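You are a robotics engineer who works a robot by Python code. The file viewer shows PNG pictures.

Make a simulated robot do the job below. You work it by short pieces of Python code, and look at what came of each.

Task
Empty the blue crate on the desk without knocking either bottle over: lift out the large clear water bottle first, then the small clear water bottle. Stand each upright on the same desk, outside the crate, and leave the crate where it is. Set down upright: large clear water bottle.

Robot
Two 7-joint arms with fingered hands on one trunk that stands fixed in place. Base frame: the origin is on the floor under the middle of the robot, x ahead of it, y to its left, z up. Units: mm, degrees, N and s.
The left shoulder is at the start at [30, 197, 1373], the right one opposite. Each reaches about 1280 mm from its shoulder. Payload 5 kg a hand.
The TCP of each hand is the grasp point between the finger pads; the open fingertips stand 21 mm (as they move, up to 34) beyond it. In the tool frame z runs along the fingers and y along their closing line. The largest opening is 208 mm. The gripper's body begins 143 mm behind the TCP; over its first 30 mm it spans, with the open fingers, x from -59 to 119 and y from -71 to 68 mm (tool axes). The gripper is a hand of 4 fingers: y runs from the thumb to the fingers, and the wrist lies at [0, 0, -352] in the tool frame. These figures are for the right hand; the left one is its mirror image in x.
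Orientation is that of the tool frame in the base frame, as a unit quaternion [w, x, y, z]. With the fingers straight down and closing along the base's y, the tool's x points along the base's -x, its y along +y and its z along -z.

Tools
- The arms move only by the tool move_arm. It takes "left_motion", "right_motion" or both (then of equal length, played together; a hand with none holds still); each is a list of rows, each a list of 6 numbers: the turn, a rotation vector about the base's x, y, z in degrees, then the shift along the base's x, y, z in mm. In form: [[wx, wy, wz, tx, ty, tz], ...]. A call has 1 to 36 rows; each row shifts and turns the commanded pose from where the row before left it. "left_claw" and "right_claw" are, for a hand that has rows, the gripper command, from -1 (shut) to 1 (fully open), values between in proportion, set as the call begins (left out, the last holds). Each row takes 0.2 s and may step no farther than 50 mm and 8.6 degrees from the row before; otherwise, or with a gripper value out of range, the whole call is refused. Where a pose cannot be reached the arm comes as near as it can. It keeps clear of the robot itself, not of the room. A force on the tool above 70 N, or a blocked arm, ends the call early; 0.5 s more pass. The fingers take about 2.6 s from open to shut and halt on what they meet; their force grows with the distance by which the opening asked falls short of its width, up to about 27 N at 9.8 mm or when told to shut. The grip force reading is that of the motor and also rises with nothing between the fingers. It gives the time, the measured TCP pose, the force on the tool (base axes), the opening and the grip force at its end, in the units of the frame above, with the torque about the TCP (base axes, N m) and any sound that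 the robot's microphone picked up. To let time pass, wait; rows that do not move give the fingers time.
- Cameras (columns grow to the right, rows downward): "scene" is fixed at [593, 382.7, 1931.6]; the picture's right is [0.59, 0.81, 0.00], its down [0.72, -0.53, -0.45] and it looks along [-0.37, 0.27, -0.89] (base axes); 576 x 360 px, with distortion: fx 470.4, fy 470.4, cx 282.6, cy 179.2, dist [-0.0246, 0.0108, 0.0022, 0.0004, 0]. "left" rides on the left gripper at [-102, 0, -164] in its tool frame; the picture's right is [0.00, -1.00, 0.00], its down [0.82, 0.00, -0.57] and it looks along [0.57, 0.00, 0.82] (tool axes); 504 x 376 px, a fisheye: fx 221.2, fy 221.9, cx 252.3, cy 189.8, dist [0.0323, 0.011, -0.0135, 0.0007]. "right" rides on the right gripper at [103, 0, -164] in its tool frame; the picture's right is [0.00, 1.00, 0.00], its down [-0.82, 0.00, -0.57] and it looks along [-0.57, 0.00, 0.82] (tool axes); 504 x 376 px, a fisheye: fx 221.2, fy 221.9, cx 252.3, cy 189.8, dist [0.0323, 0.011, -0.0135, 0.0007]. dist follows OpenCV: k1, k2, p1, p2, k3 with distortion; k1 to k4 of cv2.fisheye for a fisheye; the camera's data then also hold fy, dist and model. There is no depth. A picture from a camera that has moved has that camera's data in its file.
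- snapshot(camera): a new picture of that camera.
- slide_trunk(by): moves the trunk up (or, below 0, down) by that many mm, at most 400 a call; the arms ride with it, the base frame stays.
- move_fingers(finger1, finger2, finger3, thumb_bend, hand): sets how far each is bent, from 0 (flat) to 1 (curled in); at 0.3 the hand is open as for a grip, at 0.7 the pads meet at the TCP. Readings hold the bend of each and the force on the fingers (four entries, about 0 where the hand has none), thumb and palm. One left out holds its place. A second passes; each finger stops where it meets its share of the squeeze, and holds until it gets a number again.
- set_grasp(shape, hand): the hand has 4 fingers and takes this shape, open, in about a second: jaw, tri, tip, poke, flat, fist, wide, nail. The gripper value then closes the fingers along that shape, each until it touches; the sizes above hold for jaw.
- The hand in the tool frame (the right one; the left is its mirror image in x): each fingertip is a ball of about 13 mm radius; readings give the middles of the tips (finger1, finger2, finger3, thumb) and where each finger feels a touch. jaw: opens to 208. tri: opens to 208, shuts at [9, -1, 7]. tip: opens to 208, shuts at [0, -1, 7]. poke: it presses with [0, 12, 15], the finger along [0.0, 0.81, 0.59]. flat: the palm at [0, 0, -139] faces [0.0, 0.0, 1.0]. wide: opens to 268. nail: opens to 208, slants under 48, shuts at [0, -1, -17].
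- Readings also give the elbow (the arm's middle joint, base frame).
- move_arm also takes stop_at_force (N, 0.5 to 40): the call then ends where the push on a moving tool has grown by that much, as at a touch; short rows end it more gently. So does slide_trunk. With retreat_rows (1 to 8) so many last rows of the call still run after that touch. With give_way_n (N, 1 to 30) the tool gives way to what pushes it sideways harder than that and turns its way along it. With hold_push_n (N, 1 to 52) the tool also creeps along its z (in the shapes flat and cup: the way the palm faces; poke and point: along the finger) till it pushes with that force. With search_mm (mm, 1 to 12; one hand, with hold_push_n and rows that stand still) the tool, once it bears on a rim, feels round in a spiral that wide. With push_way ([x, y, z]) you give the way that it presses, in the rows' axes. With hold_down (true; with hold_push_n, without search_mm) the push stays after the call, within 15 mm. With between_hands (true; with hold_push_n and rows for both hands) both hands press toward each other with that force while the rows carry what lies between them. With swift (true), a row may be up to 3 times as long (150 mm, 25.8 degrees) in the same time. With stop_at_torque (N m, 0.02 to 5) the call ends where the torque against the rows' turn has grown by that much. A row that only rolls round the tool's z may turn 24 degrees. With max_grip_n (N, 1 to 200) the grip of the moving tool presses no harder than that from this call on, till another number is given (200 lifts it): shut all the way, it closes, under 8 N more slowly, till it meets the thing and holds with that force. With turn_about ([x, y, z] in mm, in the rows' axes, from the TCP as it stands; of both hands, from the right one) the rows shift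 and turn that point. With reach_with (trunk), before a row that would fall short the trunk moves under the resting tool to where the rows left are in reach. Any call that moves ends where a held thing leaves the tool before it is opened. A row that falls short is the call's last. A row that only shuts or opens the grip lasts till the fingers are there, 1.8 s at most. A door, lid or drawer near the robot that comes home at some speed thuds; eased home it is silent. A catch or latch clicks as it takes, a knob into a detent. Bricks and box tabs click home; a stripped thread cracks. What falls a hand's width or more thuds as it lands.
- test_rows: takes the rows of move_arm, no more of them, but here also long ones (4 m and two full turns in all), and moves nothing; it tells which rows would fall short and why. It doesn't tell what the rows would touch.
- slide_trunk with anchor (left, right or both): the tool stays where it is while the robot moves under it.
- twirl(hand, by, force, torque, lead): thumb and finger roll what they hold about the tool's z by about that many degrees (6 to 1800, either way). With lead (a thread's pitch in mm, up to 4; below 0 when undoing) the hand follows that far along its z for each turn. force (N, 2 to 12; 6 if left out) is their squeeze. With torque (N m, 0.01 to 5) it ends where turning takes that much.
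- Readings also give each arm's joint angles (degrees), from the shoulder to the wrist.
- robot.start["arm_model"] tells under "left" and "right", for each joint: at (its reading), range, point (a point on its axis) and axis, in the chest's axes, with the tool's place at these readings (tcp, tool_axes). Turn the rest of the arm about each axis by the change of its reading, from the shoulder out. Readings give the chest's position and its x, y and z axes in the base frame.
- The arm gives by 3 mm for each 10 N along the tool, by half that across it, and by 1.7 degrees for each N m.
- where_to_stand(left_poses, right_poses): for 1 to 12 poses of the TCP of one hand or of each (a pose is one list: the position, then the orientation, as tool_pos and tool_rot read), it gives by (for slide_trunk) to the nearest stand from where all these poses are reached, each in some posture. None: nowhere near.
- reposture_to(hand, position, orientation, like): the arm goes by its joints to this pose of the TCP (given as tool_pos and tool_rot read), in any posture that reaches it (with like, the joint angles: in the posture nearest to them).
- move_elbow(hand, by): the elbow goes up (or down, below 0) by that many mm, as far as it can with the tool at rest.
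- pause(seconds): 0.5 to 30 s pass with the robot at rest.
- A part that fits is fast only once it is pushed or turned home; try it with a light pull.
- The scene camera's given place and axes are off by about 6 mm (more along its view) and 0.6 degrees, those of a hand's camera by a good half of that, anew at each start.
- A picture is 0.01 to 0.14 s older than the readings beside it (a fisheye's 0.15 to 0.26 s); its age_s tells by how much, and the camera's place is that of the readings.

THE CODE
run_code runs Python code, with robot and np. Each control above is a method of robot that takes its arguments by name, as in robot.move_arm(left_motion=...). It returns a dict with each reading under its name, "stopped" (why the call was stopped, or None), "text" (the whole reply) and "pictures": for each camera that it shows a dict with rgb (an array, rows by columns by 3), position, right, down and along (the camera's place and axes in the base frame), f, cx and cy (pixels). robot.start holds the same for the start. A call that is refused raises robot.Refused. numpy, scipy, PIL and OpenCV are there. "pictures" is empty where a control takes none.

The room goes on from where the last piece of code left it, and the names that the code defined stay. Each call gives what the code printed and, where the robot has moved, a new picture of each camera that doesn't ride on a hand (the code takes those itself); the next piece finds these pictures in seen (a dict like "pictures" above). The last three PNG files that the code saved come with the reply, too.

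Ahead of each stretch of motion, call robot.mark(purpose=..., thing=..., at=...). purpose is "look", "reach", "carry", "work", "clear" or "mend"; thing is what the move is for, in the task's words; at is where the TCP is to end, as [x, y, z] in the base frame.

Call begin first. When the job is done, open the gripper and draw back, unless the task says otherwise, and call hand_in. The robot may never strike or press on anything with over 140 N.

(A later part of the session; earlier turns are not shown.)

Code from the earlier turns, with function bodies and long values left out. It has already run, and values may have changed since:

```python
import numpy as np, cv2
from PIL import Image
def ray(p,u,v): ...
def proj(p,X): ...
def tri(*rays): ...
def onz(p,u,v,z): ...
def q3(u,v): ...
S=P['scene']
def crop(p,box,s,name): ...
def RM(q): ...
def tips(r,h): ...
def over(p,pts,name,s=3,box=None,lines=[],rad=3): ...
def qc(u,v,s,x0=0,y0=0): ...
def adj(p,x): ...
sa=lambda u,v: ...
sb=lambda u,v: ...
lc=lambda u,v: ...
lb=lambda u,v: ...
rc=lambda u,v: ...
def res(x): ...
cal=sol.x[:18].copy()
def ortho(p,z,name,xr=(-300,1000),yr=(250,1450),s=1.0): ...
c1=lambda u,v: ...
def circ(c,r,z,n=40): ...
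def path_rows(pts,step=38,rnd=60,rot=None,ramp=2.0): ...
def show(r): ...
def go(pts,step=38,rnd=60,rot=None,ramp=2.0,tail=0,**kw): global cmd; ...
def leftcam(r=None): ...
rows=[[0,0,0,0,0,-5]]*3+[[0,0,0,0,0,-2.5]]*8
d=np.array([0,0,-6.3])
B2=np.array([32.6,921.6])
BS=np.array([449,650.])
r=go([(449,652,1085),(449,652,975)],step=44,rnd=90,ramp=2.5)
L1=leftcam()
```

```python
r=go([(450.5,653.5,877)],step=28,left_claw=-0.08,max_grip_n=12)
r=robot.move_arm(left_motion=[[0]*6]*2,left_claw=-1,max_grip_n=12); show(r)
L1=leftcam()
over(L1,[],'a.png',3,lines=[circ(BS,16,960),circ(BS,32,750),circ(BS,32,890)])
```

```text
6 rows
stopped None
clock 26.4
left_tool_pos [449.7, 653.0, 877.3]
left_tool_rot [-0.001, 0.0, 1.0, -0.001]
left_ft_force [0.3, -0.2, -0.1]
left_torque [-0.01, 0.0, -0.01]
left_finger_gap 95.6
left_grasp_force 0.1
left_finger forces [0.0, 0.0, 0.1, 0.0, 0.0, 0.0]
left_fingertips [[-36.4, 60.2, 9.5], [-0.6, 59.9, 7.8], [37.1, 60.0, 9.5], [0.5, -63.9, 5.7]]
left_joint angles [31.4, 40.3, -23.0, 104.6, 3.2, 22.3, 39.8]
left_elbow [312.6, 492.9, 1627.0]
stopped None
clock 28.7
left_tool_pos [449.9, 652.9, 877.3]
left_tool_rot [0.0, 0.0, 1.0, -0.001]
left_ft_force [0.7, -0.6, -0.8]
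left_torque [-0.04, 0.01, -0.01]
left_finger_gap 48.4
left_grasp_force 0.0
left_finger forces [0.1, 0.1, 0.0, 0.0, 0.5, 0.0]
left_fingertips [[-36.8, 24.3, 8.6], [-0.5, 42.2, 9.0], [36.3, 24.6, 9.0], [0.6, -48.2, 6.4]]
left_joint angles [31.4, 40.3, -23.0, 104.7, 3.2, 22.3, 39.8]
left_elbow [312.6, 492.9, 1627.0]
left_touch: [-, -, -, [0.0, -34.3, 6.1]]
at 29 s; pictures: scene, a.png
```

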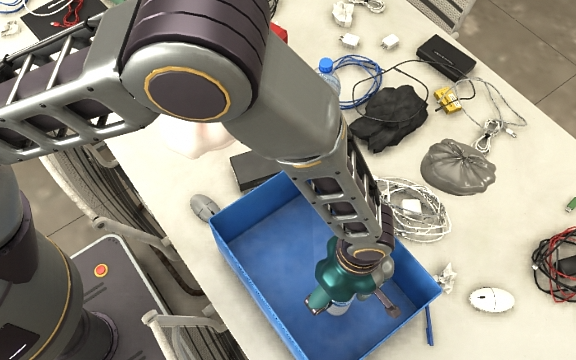

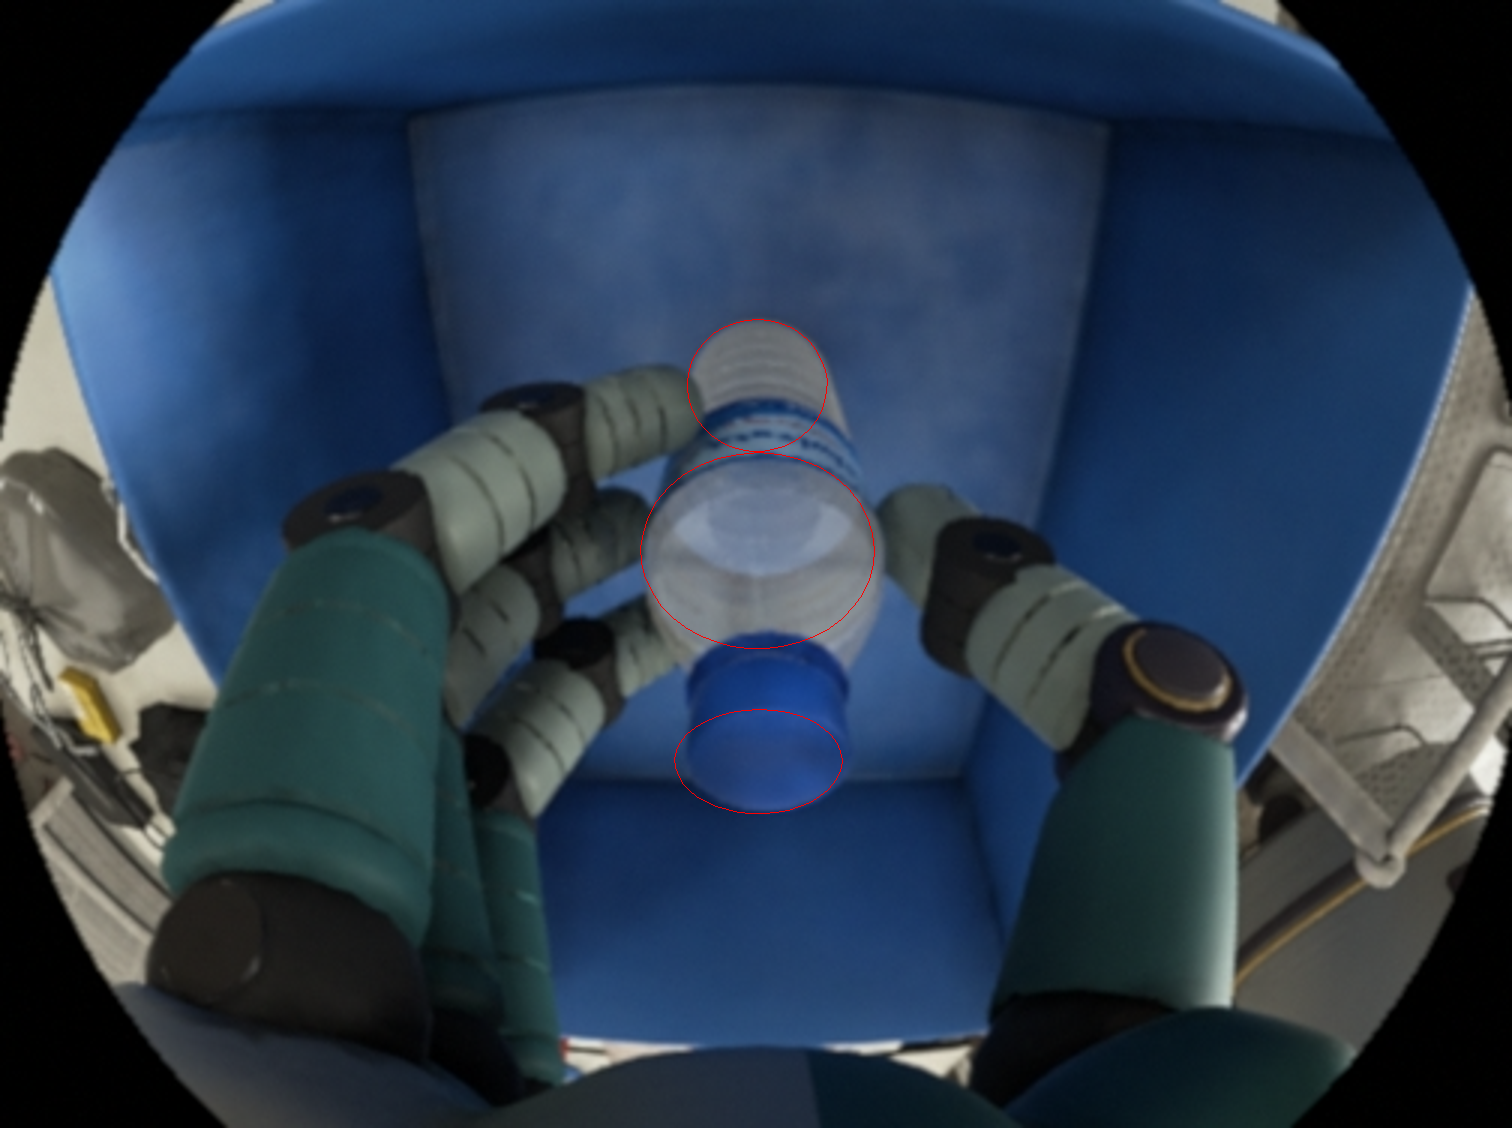

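```python
for i in range(3):
    r=robot.pause(seconds=0.9 if i==0 else 0.5); print(r['left_finger forces'],r['left_grasp_force'],r['left_finger_gap'])
    if r['left_finger forces'][4]>6: break
show(r)
if r['left_finger forces'][4]>6:
    zg=r['left_tool_pos'][2]
    robot.mark(purpose="carry",thing="small clear water bottle",at=[715,630,871])
    r=go([(450.5,653.5,1115)],step=32,ramp=3)
L1=leftcam()
B2=np.array(r['left_tool_pos'][:2])+[-1,-3]; dz=r['left_tool_pos'][2]-877.3
over(L1,[],'a.png',3,lines=[circ(B2,16,960+dz),circ(B2,32,750+dz),circ(B2,32,890+dz),circ((715,627),32,735)])
```

```text
[3.1, 0.0, 3.2, 0.1, 4.7, 0.0] 11.9 41.7
[5.7, 2.2, 5.5, 0.1, 11.6, 0.1] 11.8 40.9
stopped None
clock 30.1
left_tool_pos [449.9, 653.2, 877.0]
left_tool_rot [0.0, 0.0, 1.0, -0.001]
left_ft_force [0.3, 0.9, 0.0]
left_torque [0.03, 0.0, 0.0]
left_finger_gap 40.9
left_grasp_force 11.8
left_finger forces [5.7, 2.2, 5.5, 0.1, 11.6, 0.1]
left_fingertips [[-37.1, 14.4, 8.2], [-0.4, 38.5, 7.6], [37.4, 14.4, 9.1], [-0.3, -48.2, 5.9]]
left_joint angles [31.4, 40.3, -23.0, 104.7, 3.2, 22.2, 39.8]
left_elbow [310.2, 496.2, 1625.7]
left_touch: [[-27.2, 10.0, 9.2], [0.3, 28.9, 7.9], [26.7, 9.9, 8.9], [0.0, -35.3, 6.2]]
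11 rows
stopped None
clock 32.5
left_tool_pos [450.4, 655.5, 1114.4]
left_tool_rot [0.0, 0.0, 1.0, 0.0]
left_ft_force [0.2, -0.2, -4.9]
left_torque [0.01, 0.01, -0.02]
left_finger_gap 40.7
left_grasp_force 12.1
left_finger forces [5.9, 2.3, 5.7, 0.1, 11.4, 0.0]
left_fingertips [[-37.1, 14.4, 8.2], [-0.4, 38.5, 7.6], [37.4, 14.4, 9.1], [-0.3, -48.2, 5.9]]
left_joint angles [17.9, 18.2, -30.8, 106.0, -6.5, 43.5, 47.9]
left_elbow [199.2, 421.5, 1765.1]
left_touch: [[-27.1, 9.7, 8.6], [-0.1, 29.0, 8.1], [27.0, 9.7, 8.8], [0.7, -35.5, 7.0]]
at 33 s; pictures: scene, a.png
```

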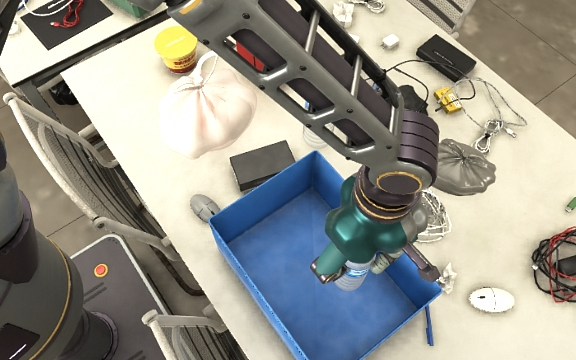

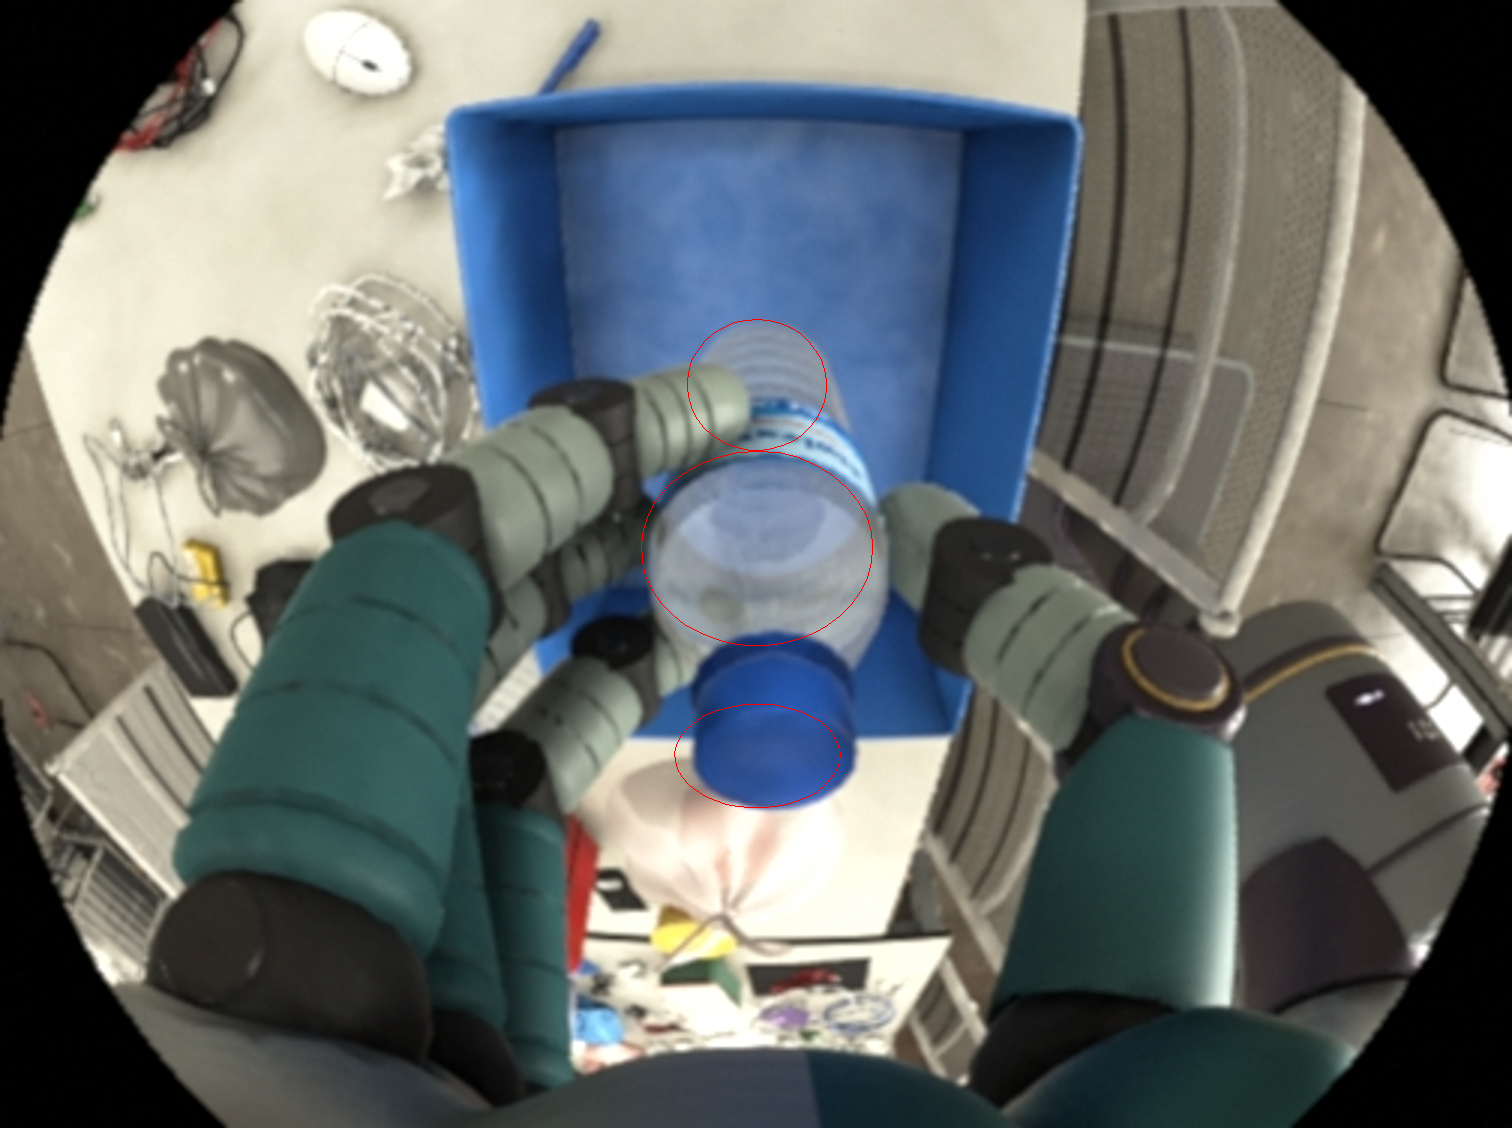

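```python
r=go([(712,625,1118),(712,625,890)],step=34,rnd=65,ramp=3)
L1=leftcam()
B2=np.array(r['left_tool_pos'][:2])+[-1,-4.5]; dz=r['left_tool_pos'][2]-877.3
over(L1,[],'a.png',3,lines=[circ(B2,16,960+dz),circ(B2,32,750+dz),circ(B2,32,890+dz)])
```

```text
17 rows
stopped None
clock 37.0
left_tool_pos [713.1, 625.2, 889.3]
left_tool_rot [0.0, 0.0, 1.0, -0.001]
left_ft_force [0.4, 0.0, -4.3]
left_torque [0.02, -0.02, -0.01]
left_finger_gap 40.2
left_grasp_force 12.2
left_finger forces [6.8, 2.3, 6.4, 0.0, 11.0, 0.0]
left_fingertips [[-37.1, 14.4, 8.2], [-0.4, 38.5, 7.6], [37.4, 14.4, 9.1], [-0.3, -48.2, 5.9]]
left_joint angles [20.9, 57.3, -23.1, 68.6, 3.4, 45.2, 55.8]
left_elbow [421.3, 429.4, 1529.6]
left_touch: [[-27.9, 9.9, 8.7], [0.3, 28.5, 8.2], [27.2, 9.9, 9.9], [-0.2, -35.5, 6.1]]
at 37 s; pictures: scene, a.png
```

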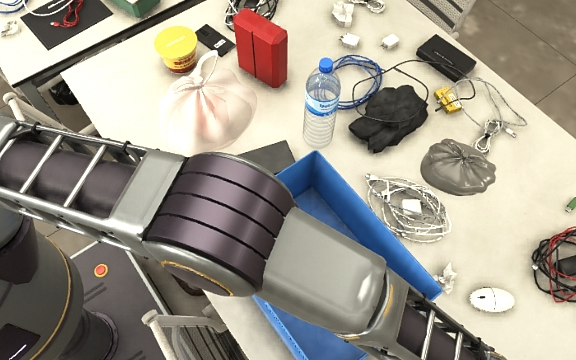

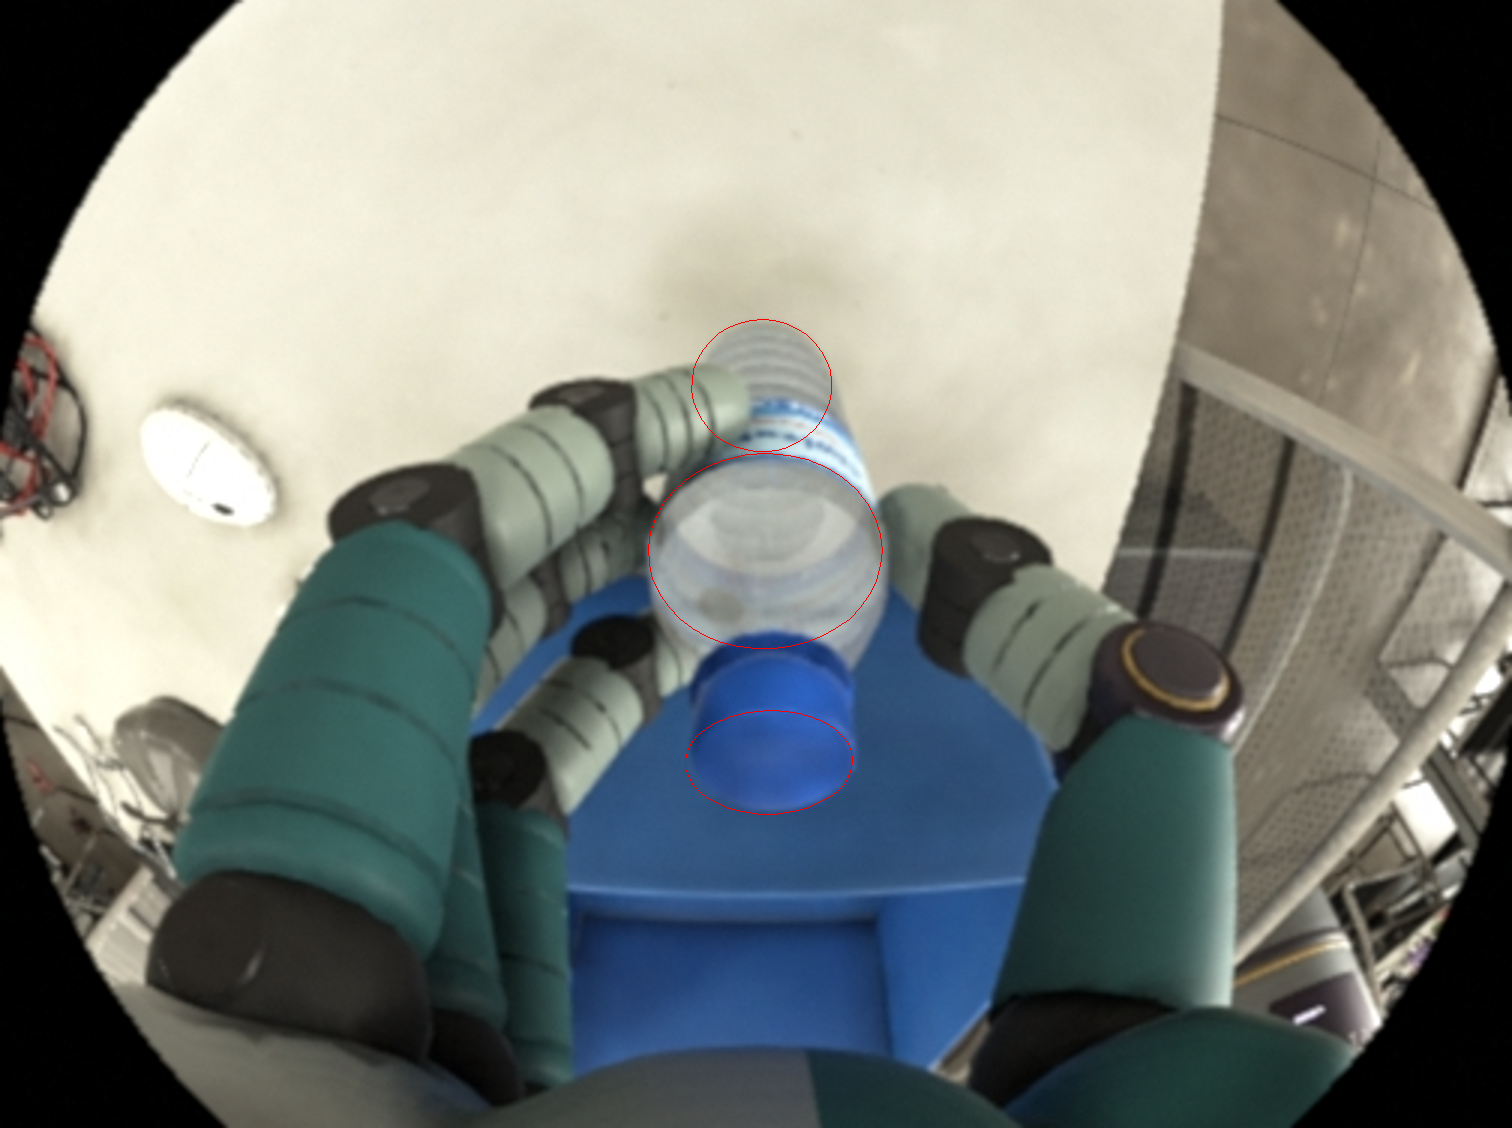

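```python
rows=[[0,0,0,0,0,-5]]*2+[[0,0,0,0,0,-2.5]]*7
r=robot.move_arm(left_motion=rows,stop_at_force=4.0); show(r)
cmd=np.array(r['left_tool_pos'])
```

```text
stopped stopped in row 7 (left hand): the force on the tool changed by as much as was asked; the commanded pose now lies on the row's line, as far along as the tool got
clock 38.9
left_tool_pos [711.5, 624.4, 872.2]
left_tool_rot [0.0, 0.0, 1.0, -0.001]
left_ft_force [0.0, 0.2, -4.7]
left_torque [0.03, 0.03, -0.01]
left_finger_gap 40.2
left_grasp_force 12.2
left_finger forces [7.0, 2.3, 6.7, 0.1, 11.5, 0.0]
left_fingertips [[-37.1, 14.4, 8.2], [-0.4, 38.5, 7.6], [37.4, 14.4, 9.1], [-0.3, -48.2, 5.9]]
left_joint angles [21.4, 58.6, -22.9, 67.9, 3.6, 44.5, 55.7]
left_elbow [421.6, 433.2, 1517.0]
left_touch: [[-28.5, 10.3, 8.7], [0.1, 28.5, 8.0], [26.9, 10.5, 9.2], [0.0, -35.1, 6.3]]
at 39 s; pictures: scene
```

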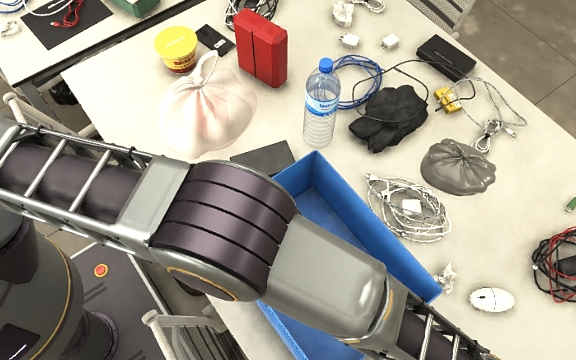

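```python
r=robot.move_arm(left_motion=[[0,0,0,0,0,-2.0]]); show(r)
if r['left_ft_force'][2]>-2:
    robot.mark(purpose="clear",thing="small clear water bottle",at=[700,620,1080])
    r=robot.move_arm(left_motion=[[0]*6],left_claw=0.35); show(r)
cmd=np.array(r['left_tool_pos'])
L1=leftcam()
B2=np.array(r['left_tool_pos'][:2])+[-1,-4.5]; dz=-6
over(L1,[],'a.png',3,lines=[circ(B2,16,960+dz),circ(B2,32,750+dz),circ(B2,32,890+dz)])
```

```text
stopped None
clock 39.2
left_tool_pos [711.4, 624.9, 872.1]
left_tool_rot [0.0, 0.0, 1.0, -0.001]
left_ft_force [-0.8, -1.5, -0.6]
left_torque [-0.03, -0.01, -0.01]
left_finger_gap 40.7
left_grasp_force 11.8
left_finger forces [6.8, 2.2, 6.8, 0.0, 12.2, 0.1]
left_fingertips [[-37.1, 14.4, 8.2], [-0.4, 38.5, 7.6], [37.4, 14.4, 9.1], [-0.3, -48.2, 5.9]]
left_joint angles [21.6, 58.7, -22.9, 67.7, 3.7, 44.6, 55.6]
left_elbow [422.9, 433.0, 1518.2]
left_touch: [[-28.1, 9.1, 9.3], [0.3, 27.5, 7.8], [27.4, 9.6, 8.4], [0.1, -35.4, 6.9]]
stopped None
clock 42.0
left_tool_pos [711.8, 624.9, 871.8]
left_tool_rot [0.0, 0.0, 1.0, -0.001]
left_ft_force [-0.4, -0.7, -0.1]
left_torque [-0.02, -0.01, -0.02]
left_finger_gap 143.2
left_grasp_force 0.0
left_finger forces [0.1, 0.0, 0.1, 0.1, 0.0, 0.0]
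left_fingertips [[-36.3, 82.3, 8.9], [0.1, 83.8, 10.1], [37.5, 83.1, 9.2], [-0.3, -90.3, 6.6]]
left_joint angles [21.5, 58.8, -22.9, 67.7, 3.7, 44.6, 55.6]
left_elbow [426.3, 434.9, 1513.2]
at 42 s; pictures: scene, a.png
```

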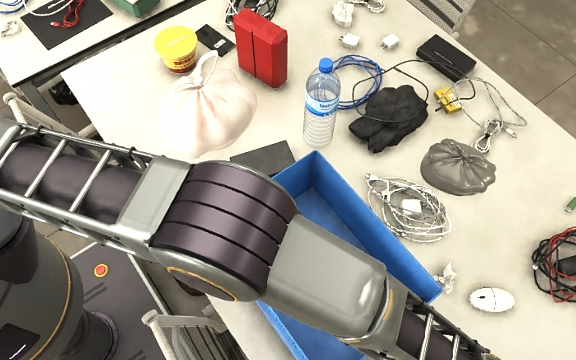

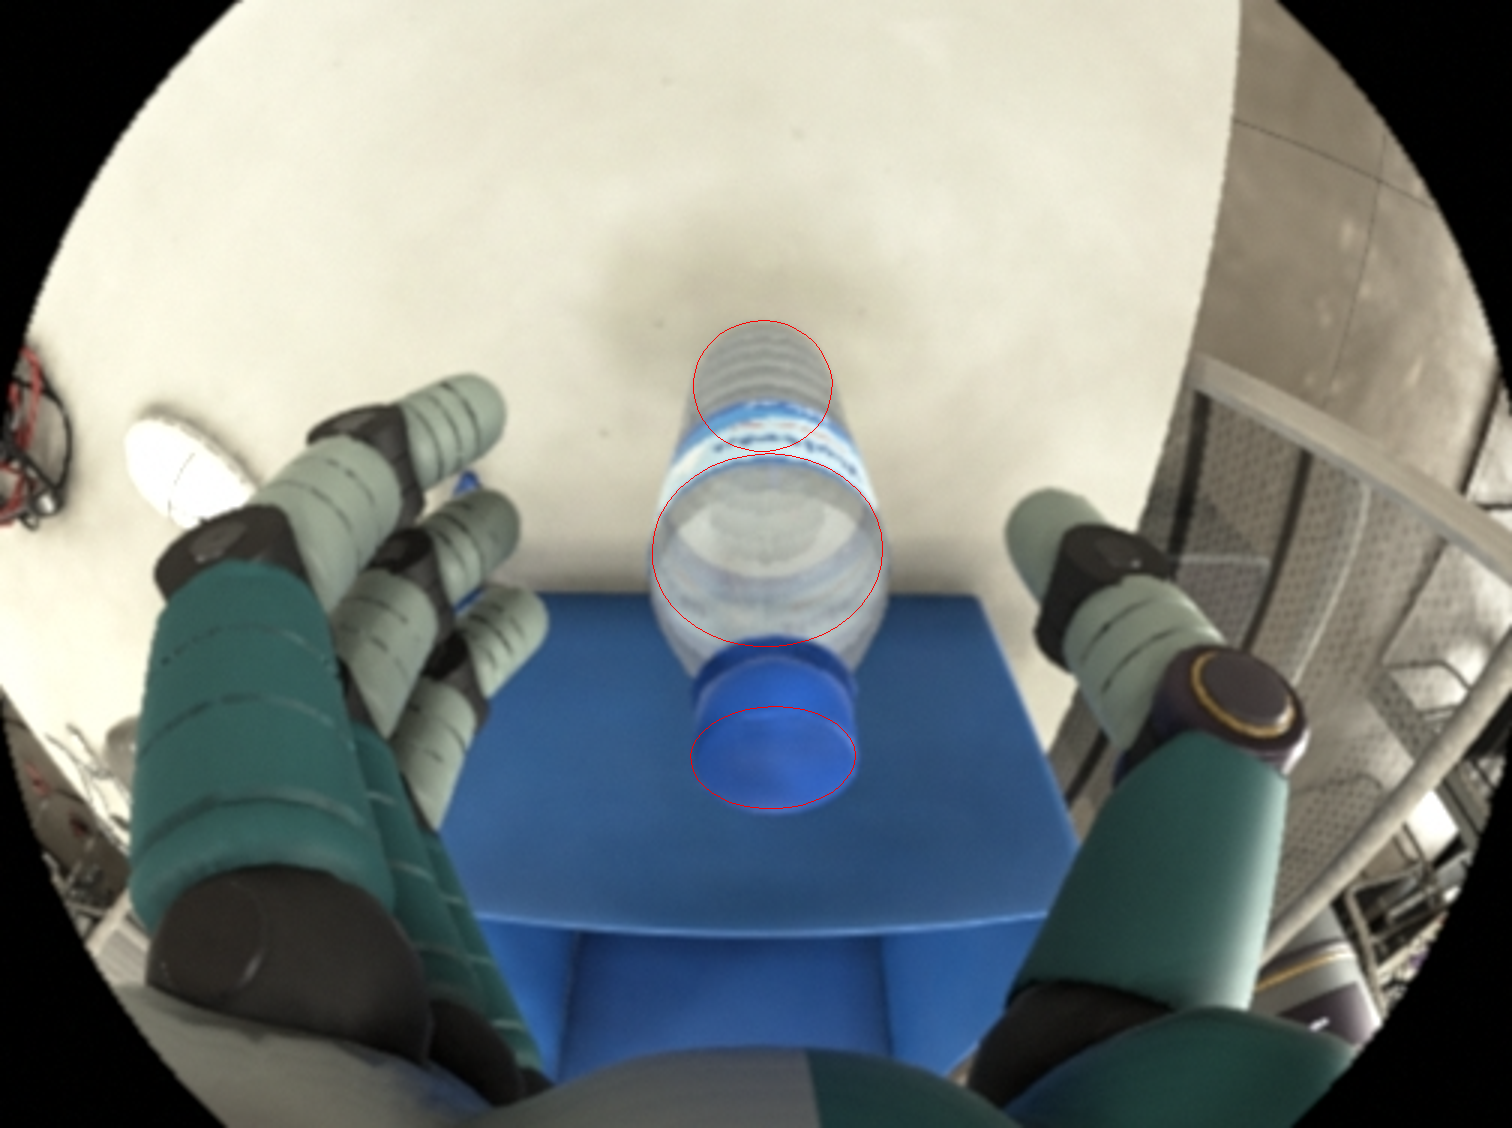

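```python
robot.mark(purpose="clear",thing="small clear water bottle",at=[712,625,1100])
r=go([(712,625,1100)],step=38,left_claw=1)
L1=leftcam(); R1=adj(robot.snapshot(camera='right')['pictures']['right'],cal[12:18])
rim=np.array([[154,494,937],[154,805,937],[585,806,937],[585,492,937],[154,494,937]],float)
rimd=np.concatenate([np.linspace(a,b,12) for a,b in zip(rim[:-1],rim[1:])])
over(L1,[],'a.png',3,lines=[circ(B2,16,954),circ(B2,32,744),rimd])
over(R1,[],'b.png',4,(300,0,504,240))
Sx=robot.snapshot(camera='scene')['pictures']['scene']
Image.fromarray(np.vstack([S['rgb'],Sx['rgb']])).resize((1152,1440),Image.LANCZOS).save('c.png')
```

```text
9 rows
stopped None
clock 44.3
left_tool_pos [711.9, 625.2, 1099.4]
left_tool_rot [0.0, 0.0, 1.0, -0.001]
left_ft_force [0.9, 0.0, -0.4]
left_torque [-0.03, 0.01, 0.03]
left_finger_gap 208.0
left_grasp_force 0.0
left_finger forces [0.0, 0.0, 0.1, 0.1, 0.1, 0.0]
left_fingertips [[-36.9, 116.9, 9.1], [0.1, 117.6, 8.9], [37.6, 117.3, 7.7], [-0.4, -118.9, 5.9]]
left_joint angles [13.8, 42.4, -26.4, 70.1, 0.8, 59.3, 57.4]
left_elbow [364.9, 404.2, 1647.3]
at 44 s; pictures: scene, a.png, b.png, c.png
```

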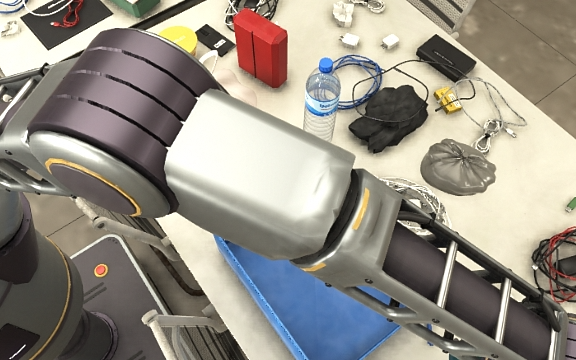

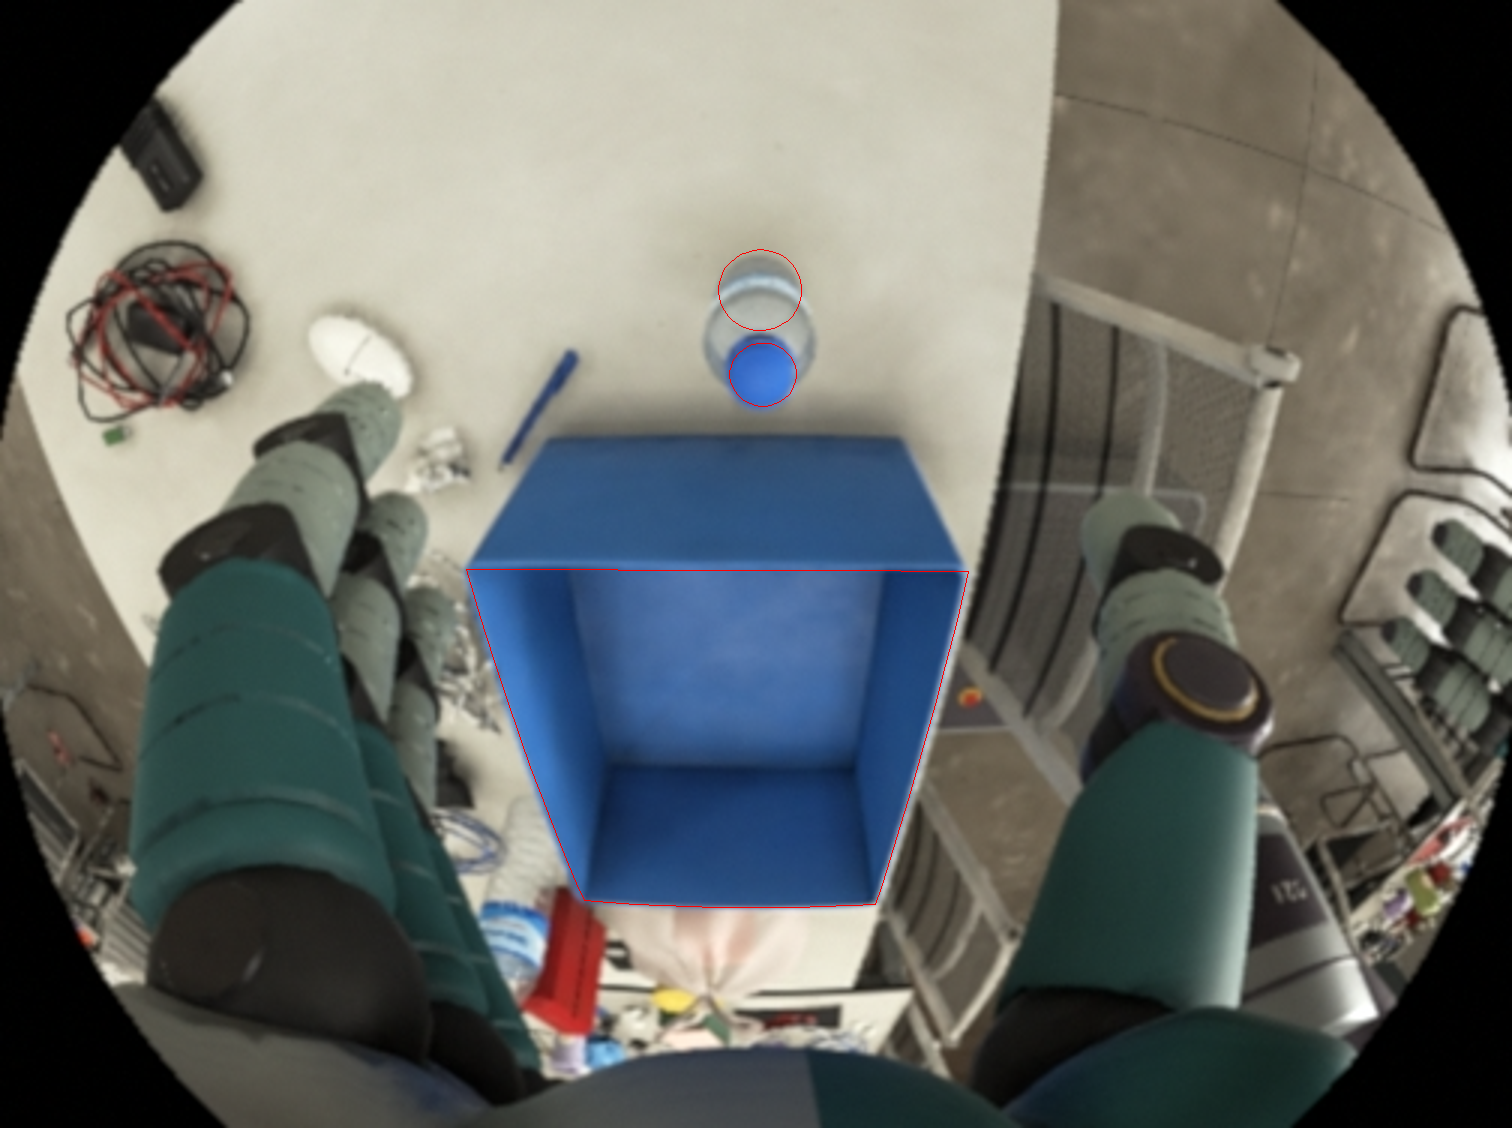

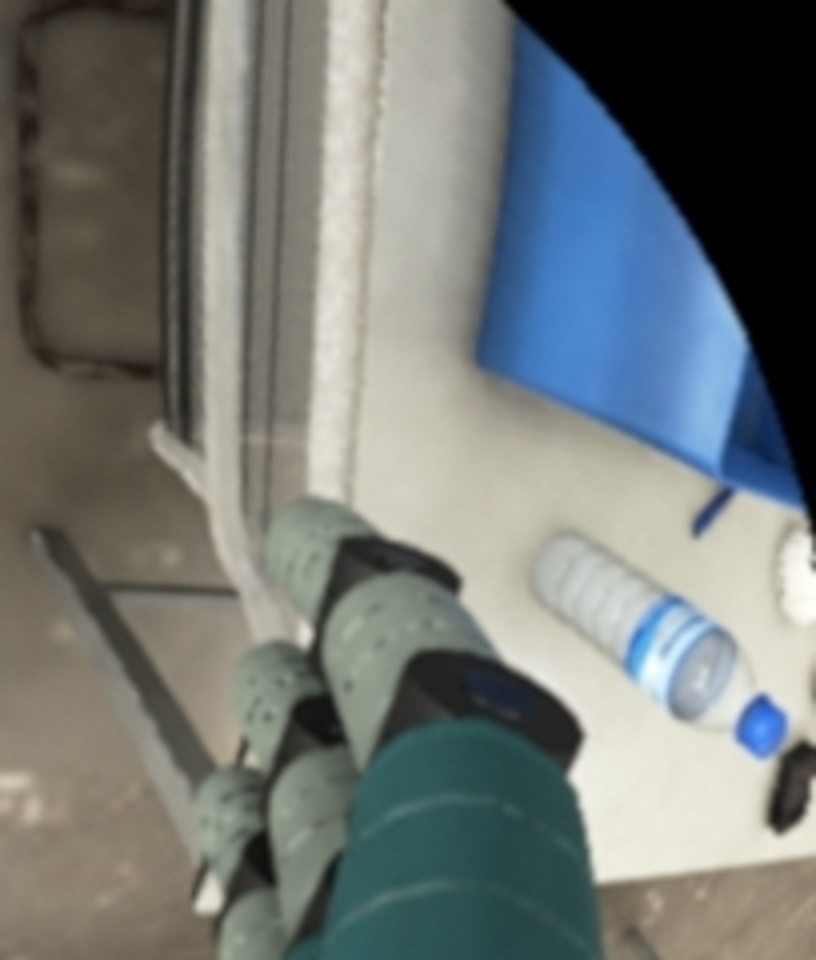

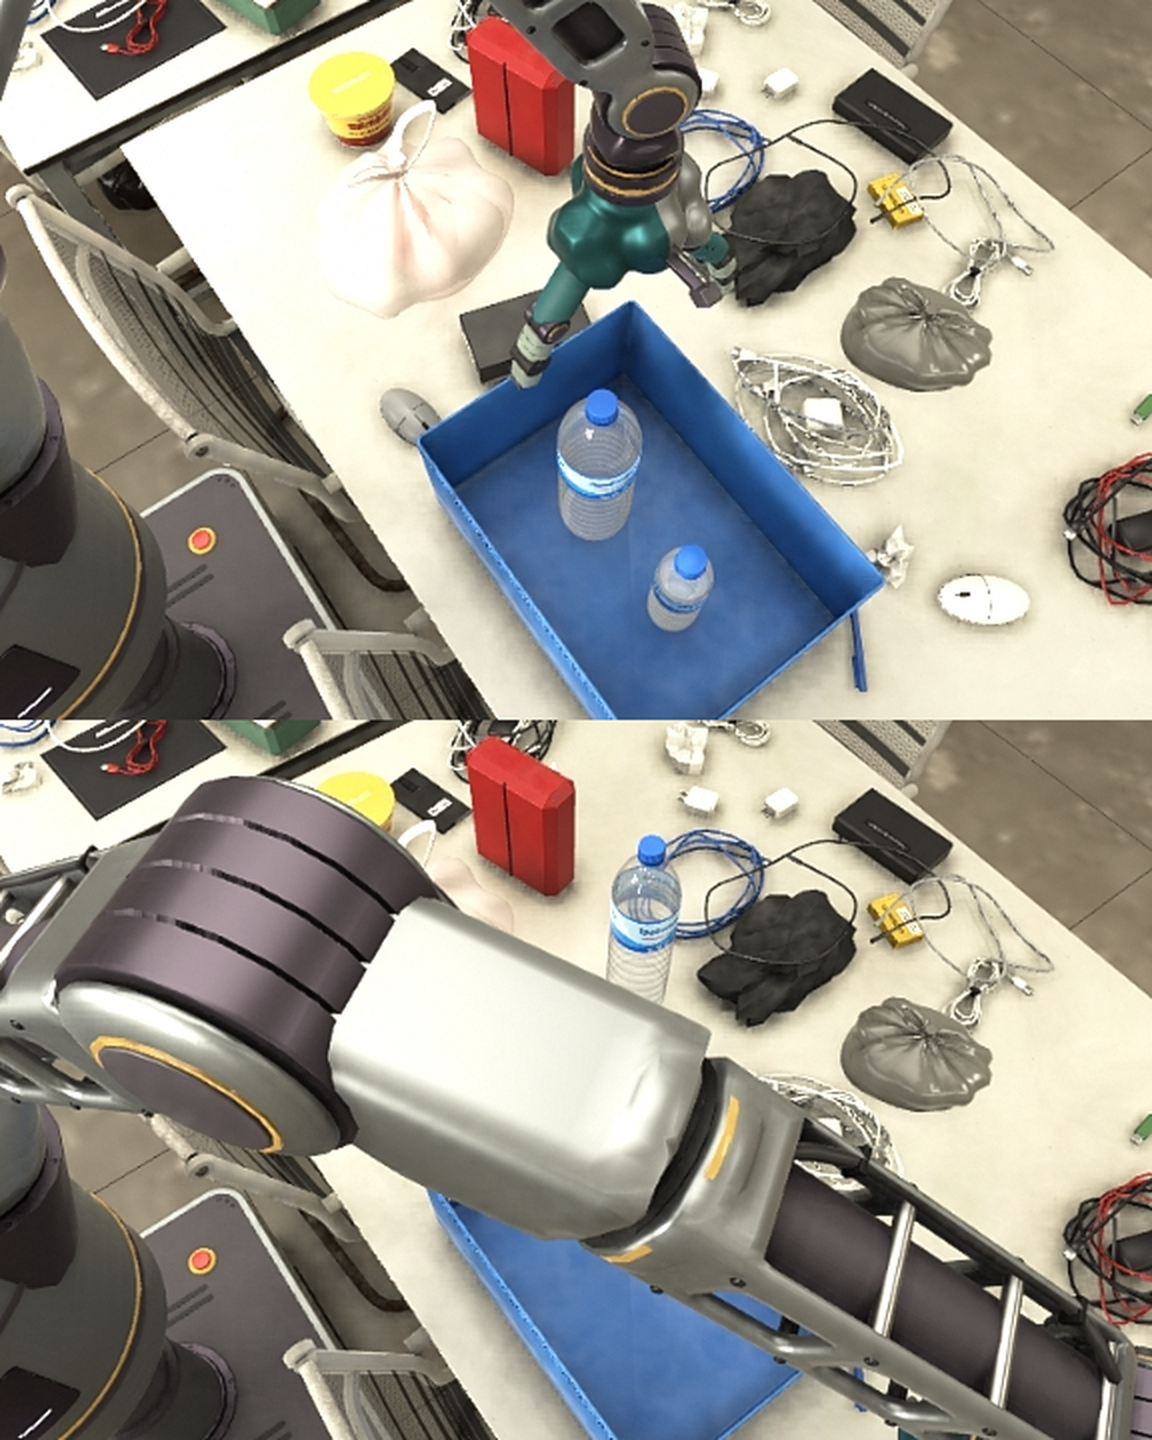

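Request:
hand_in()

```text
Handed in.
```

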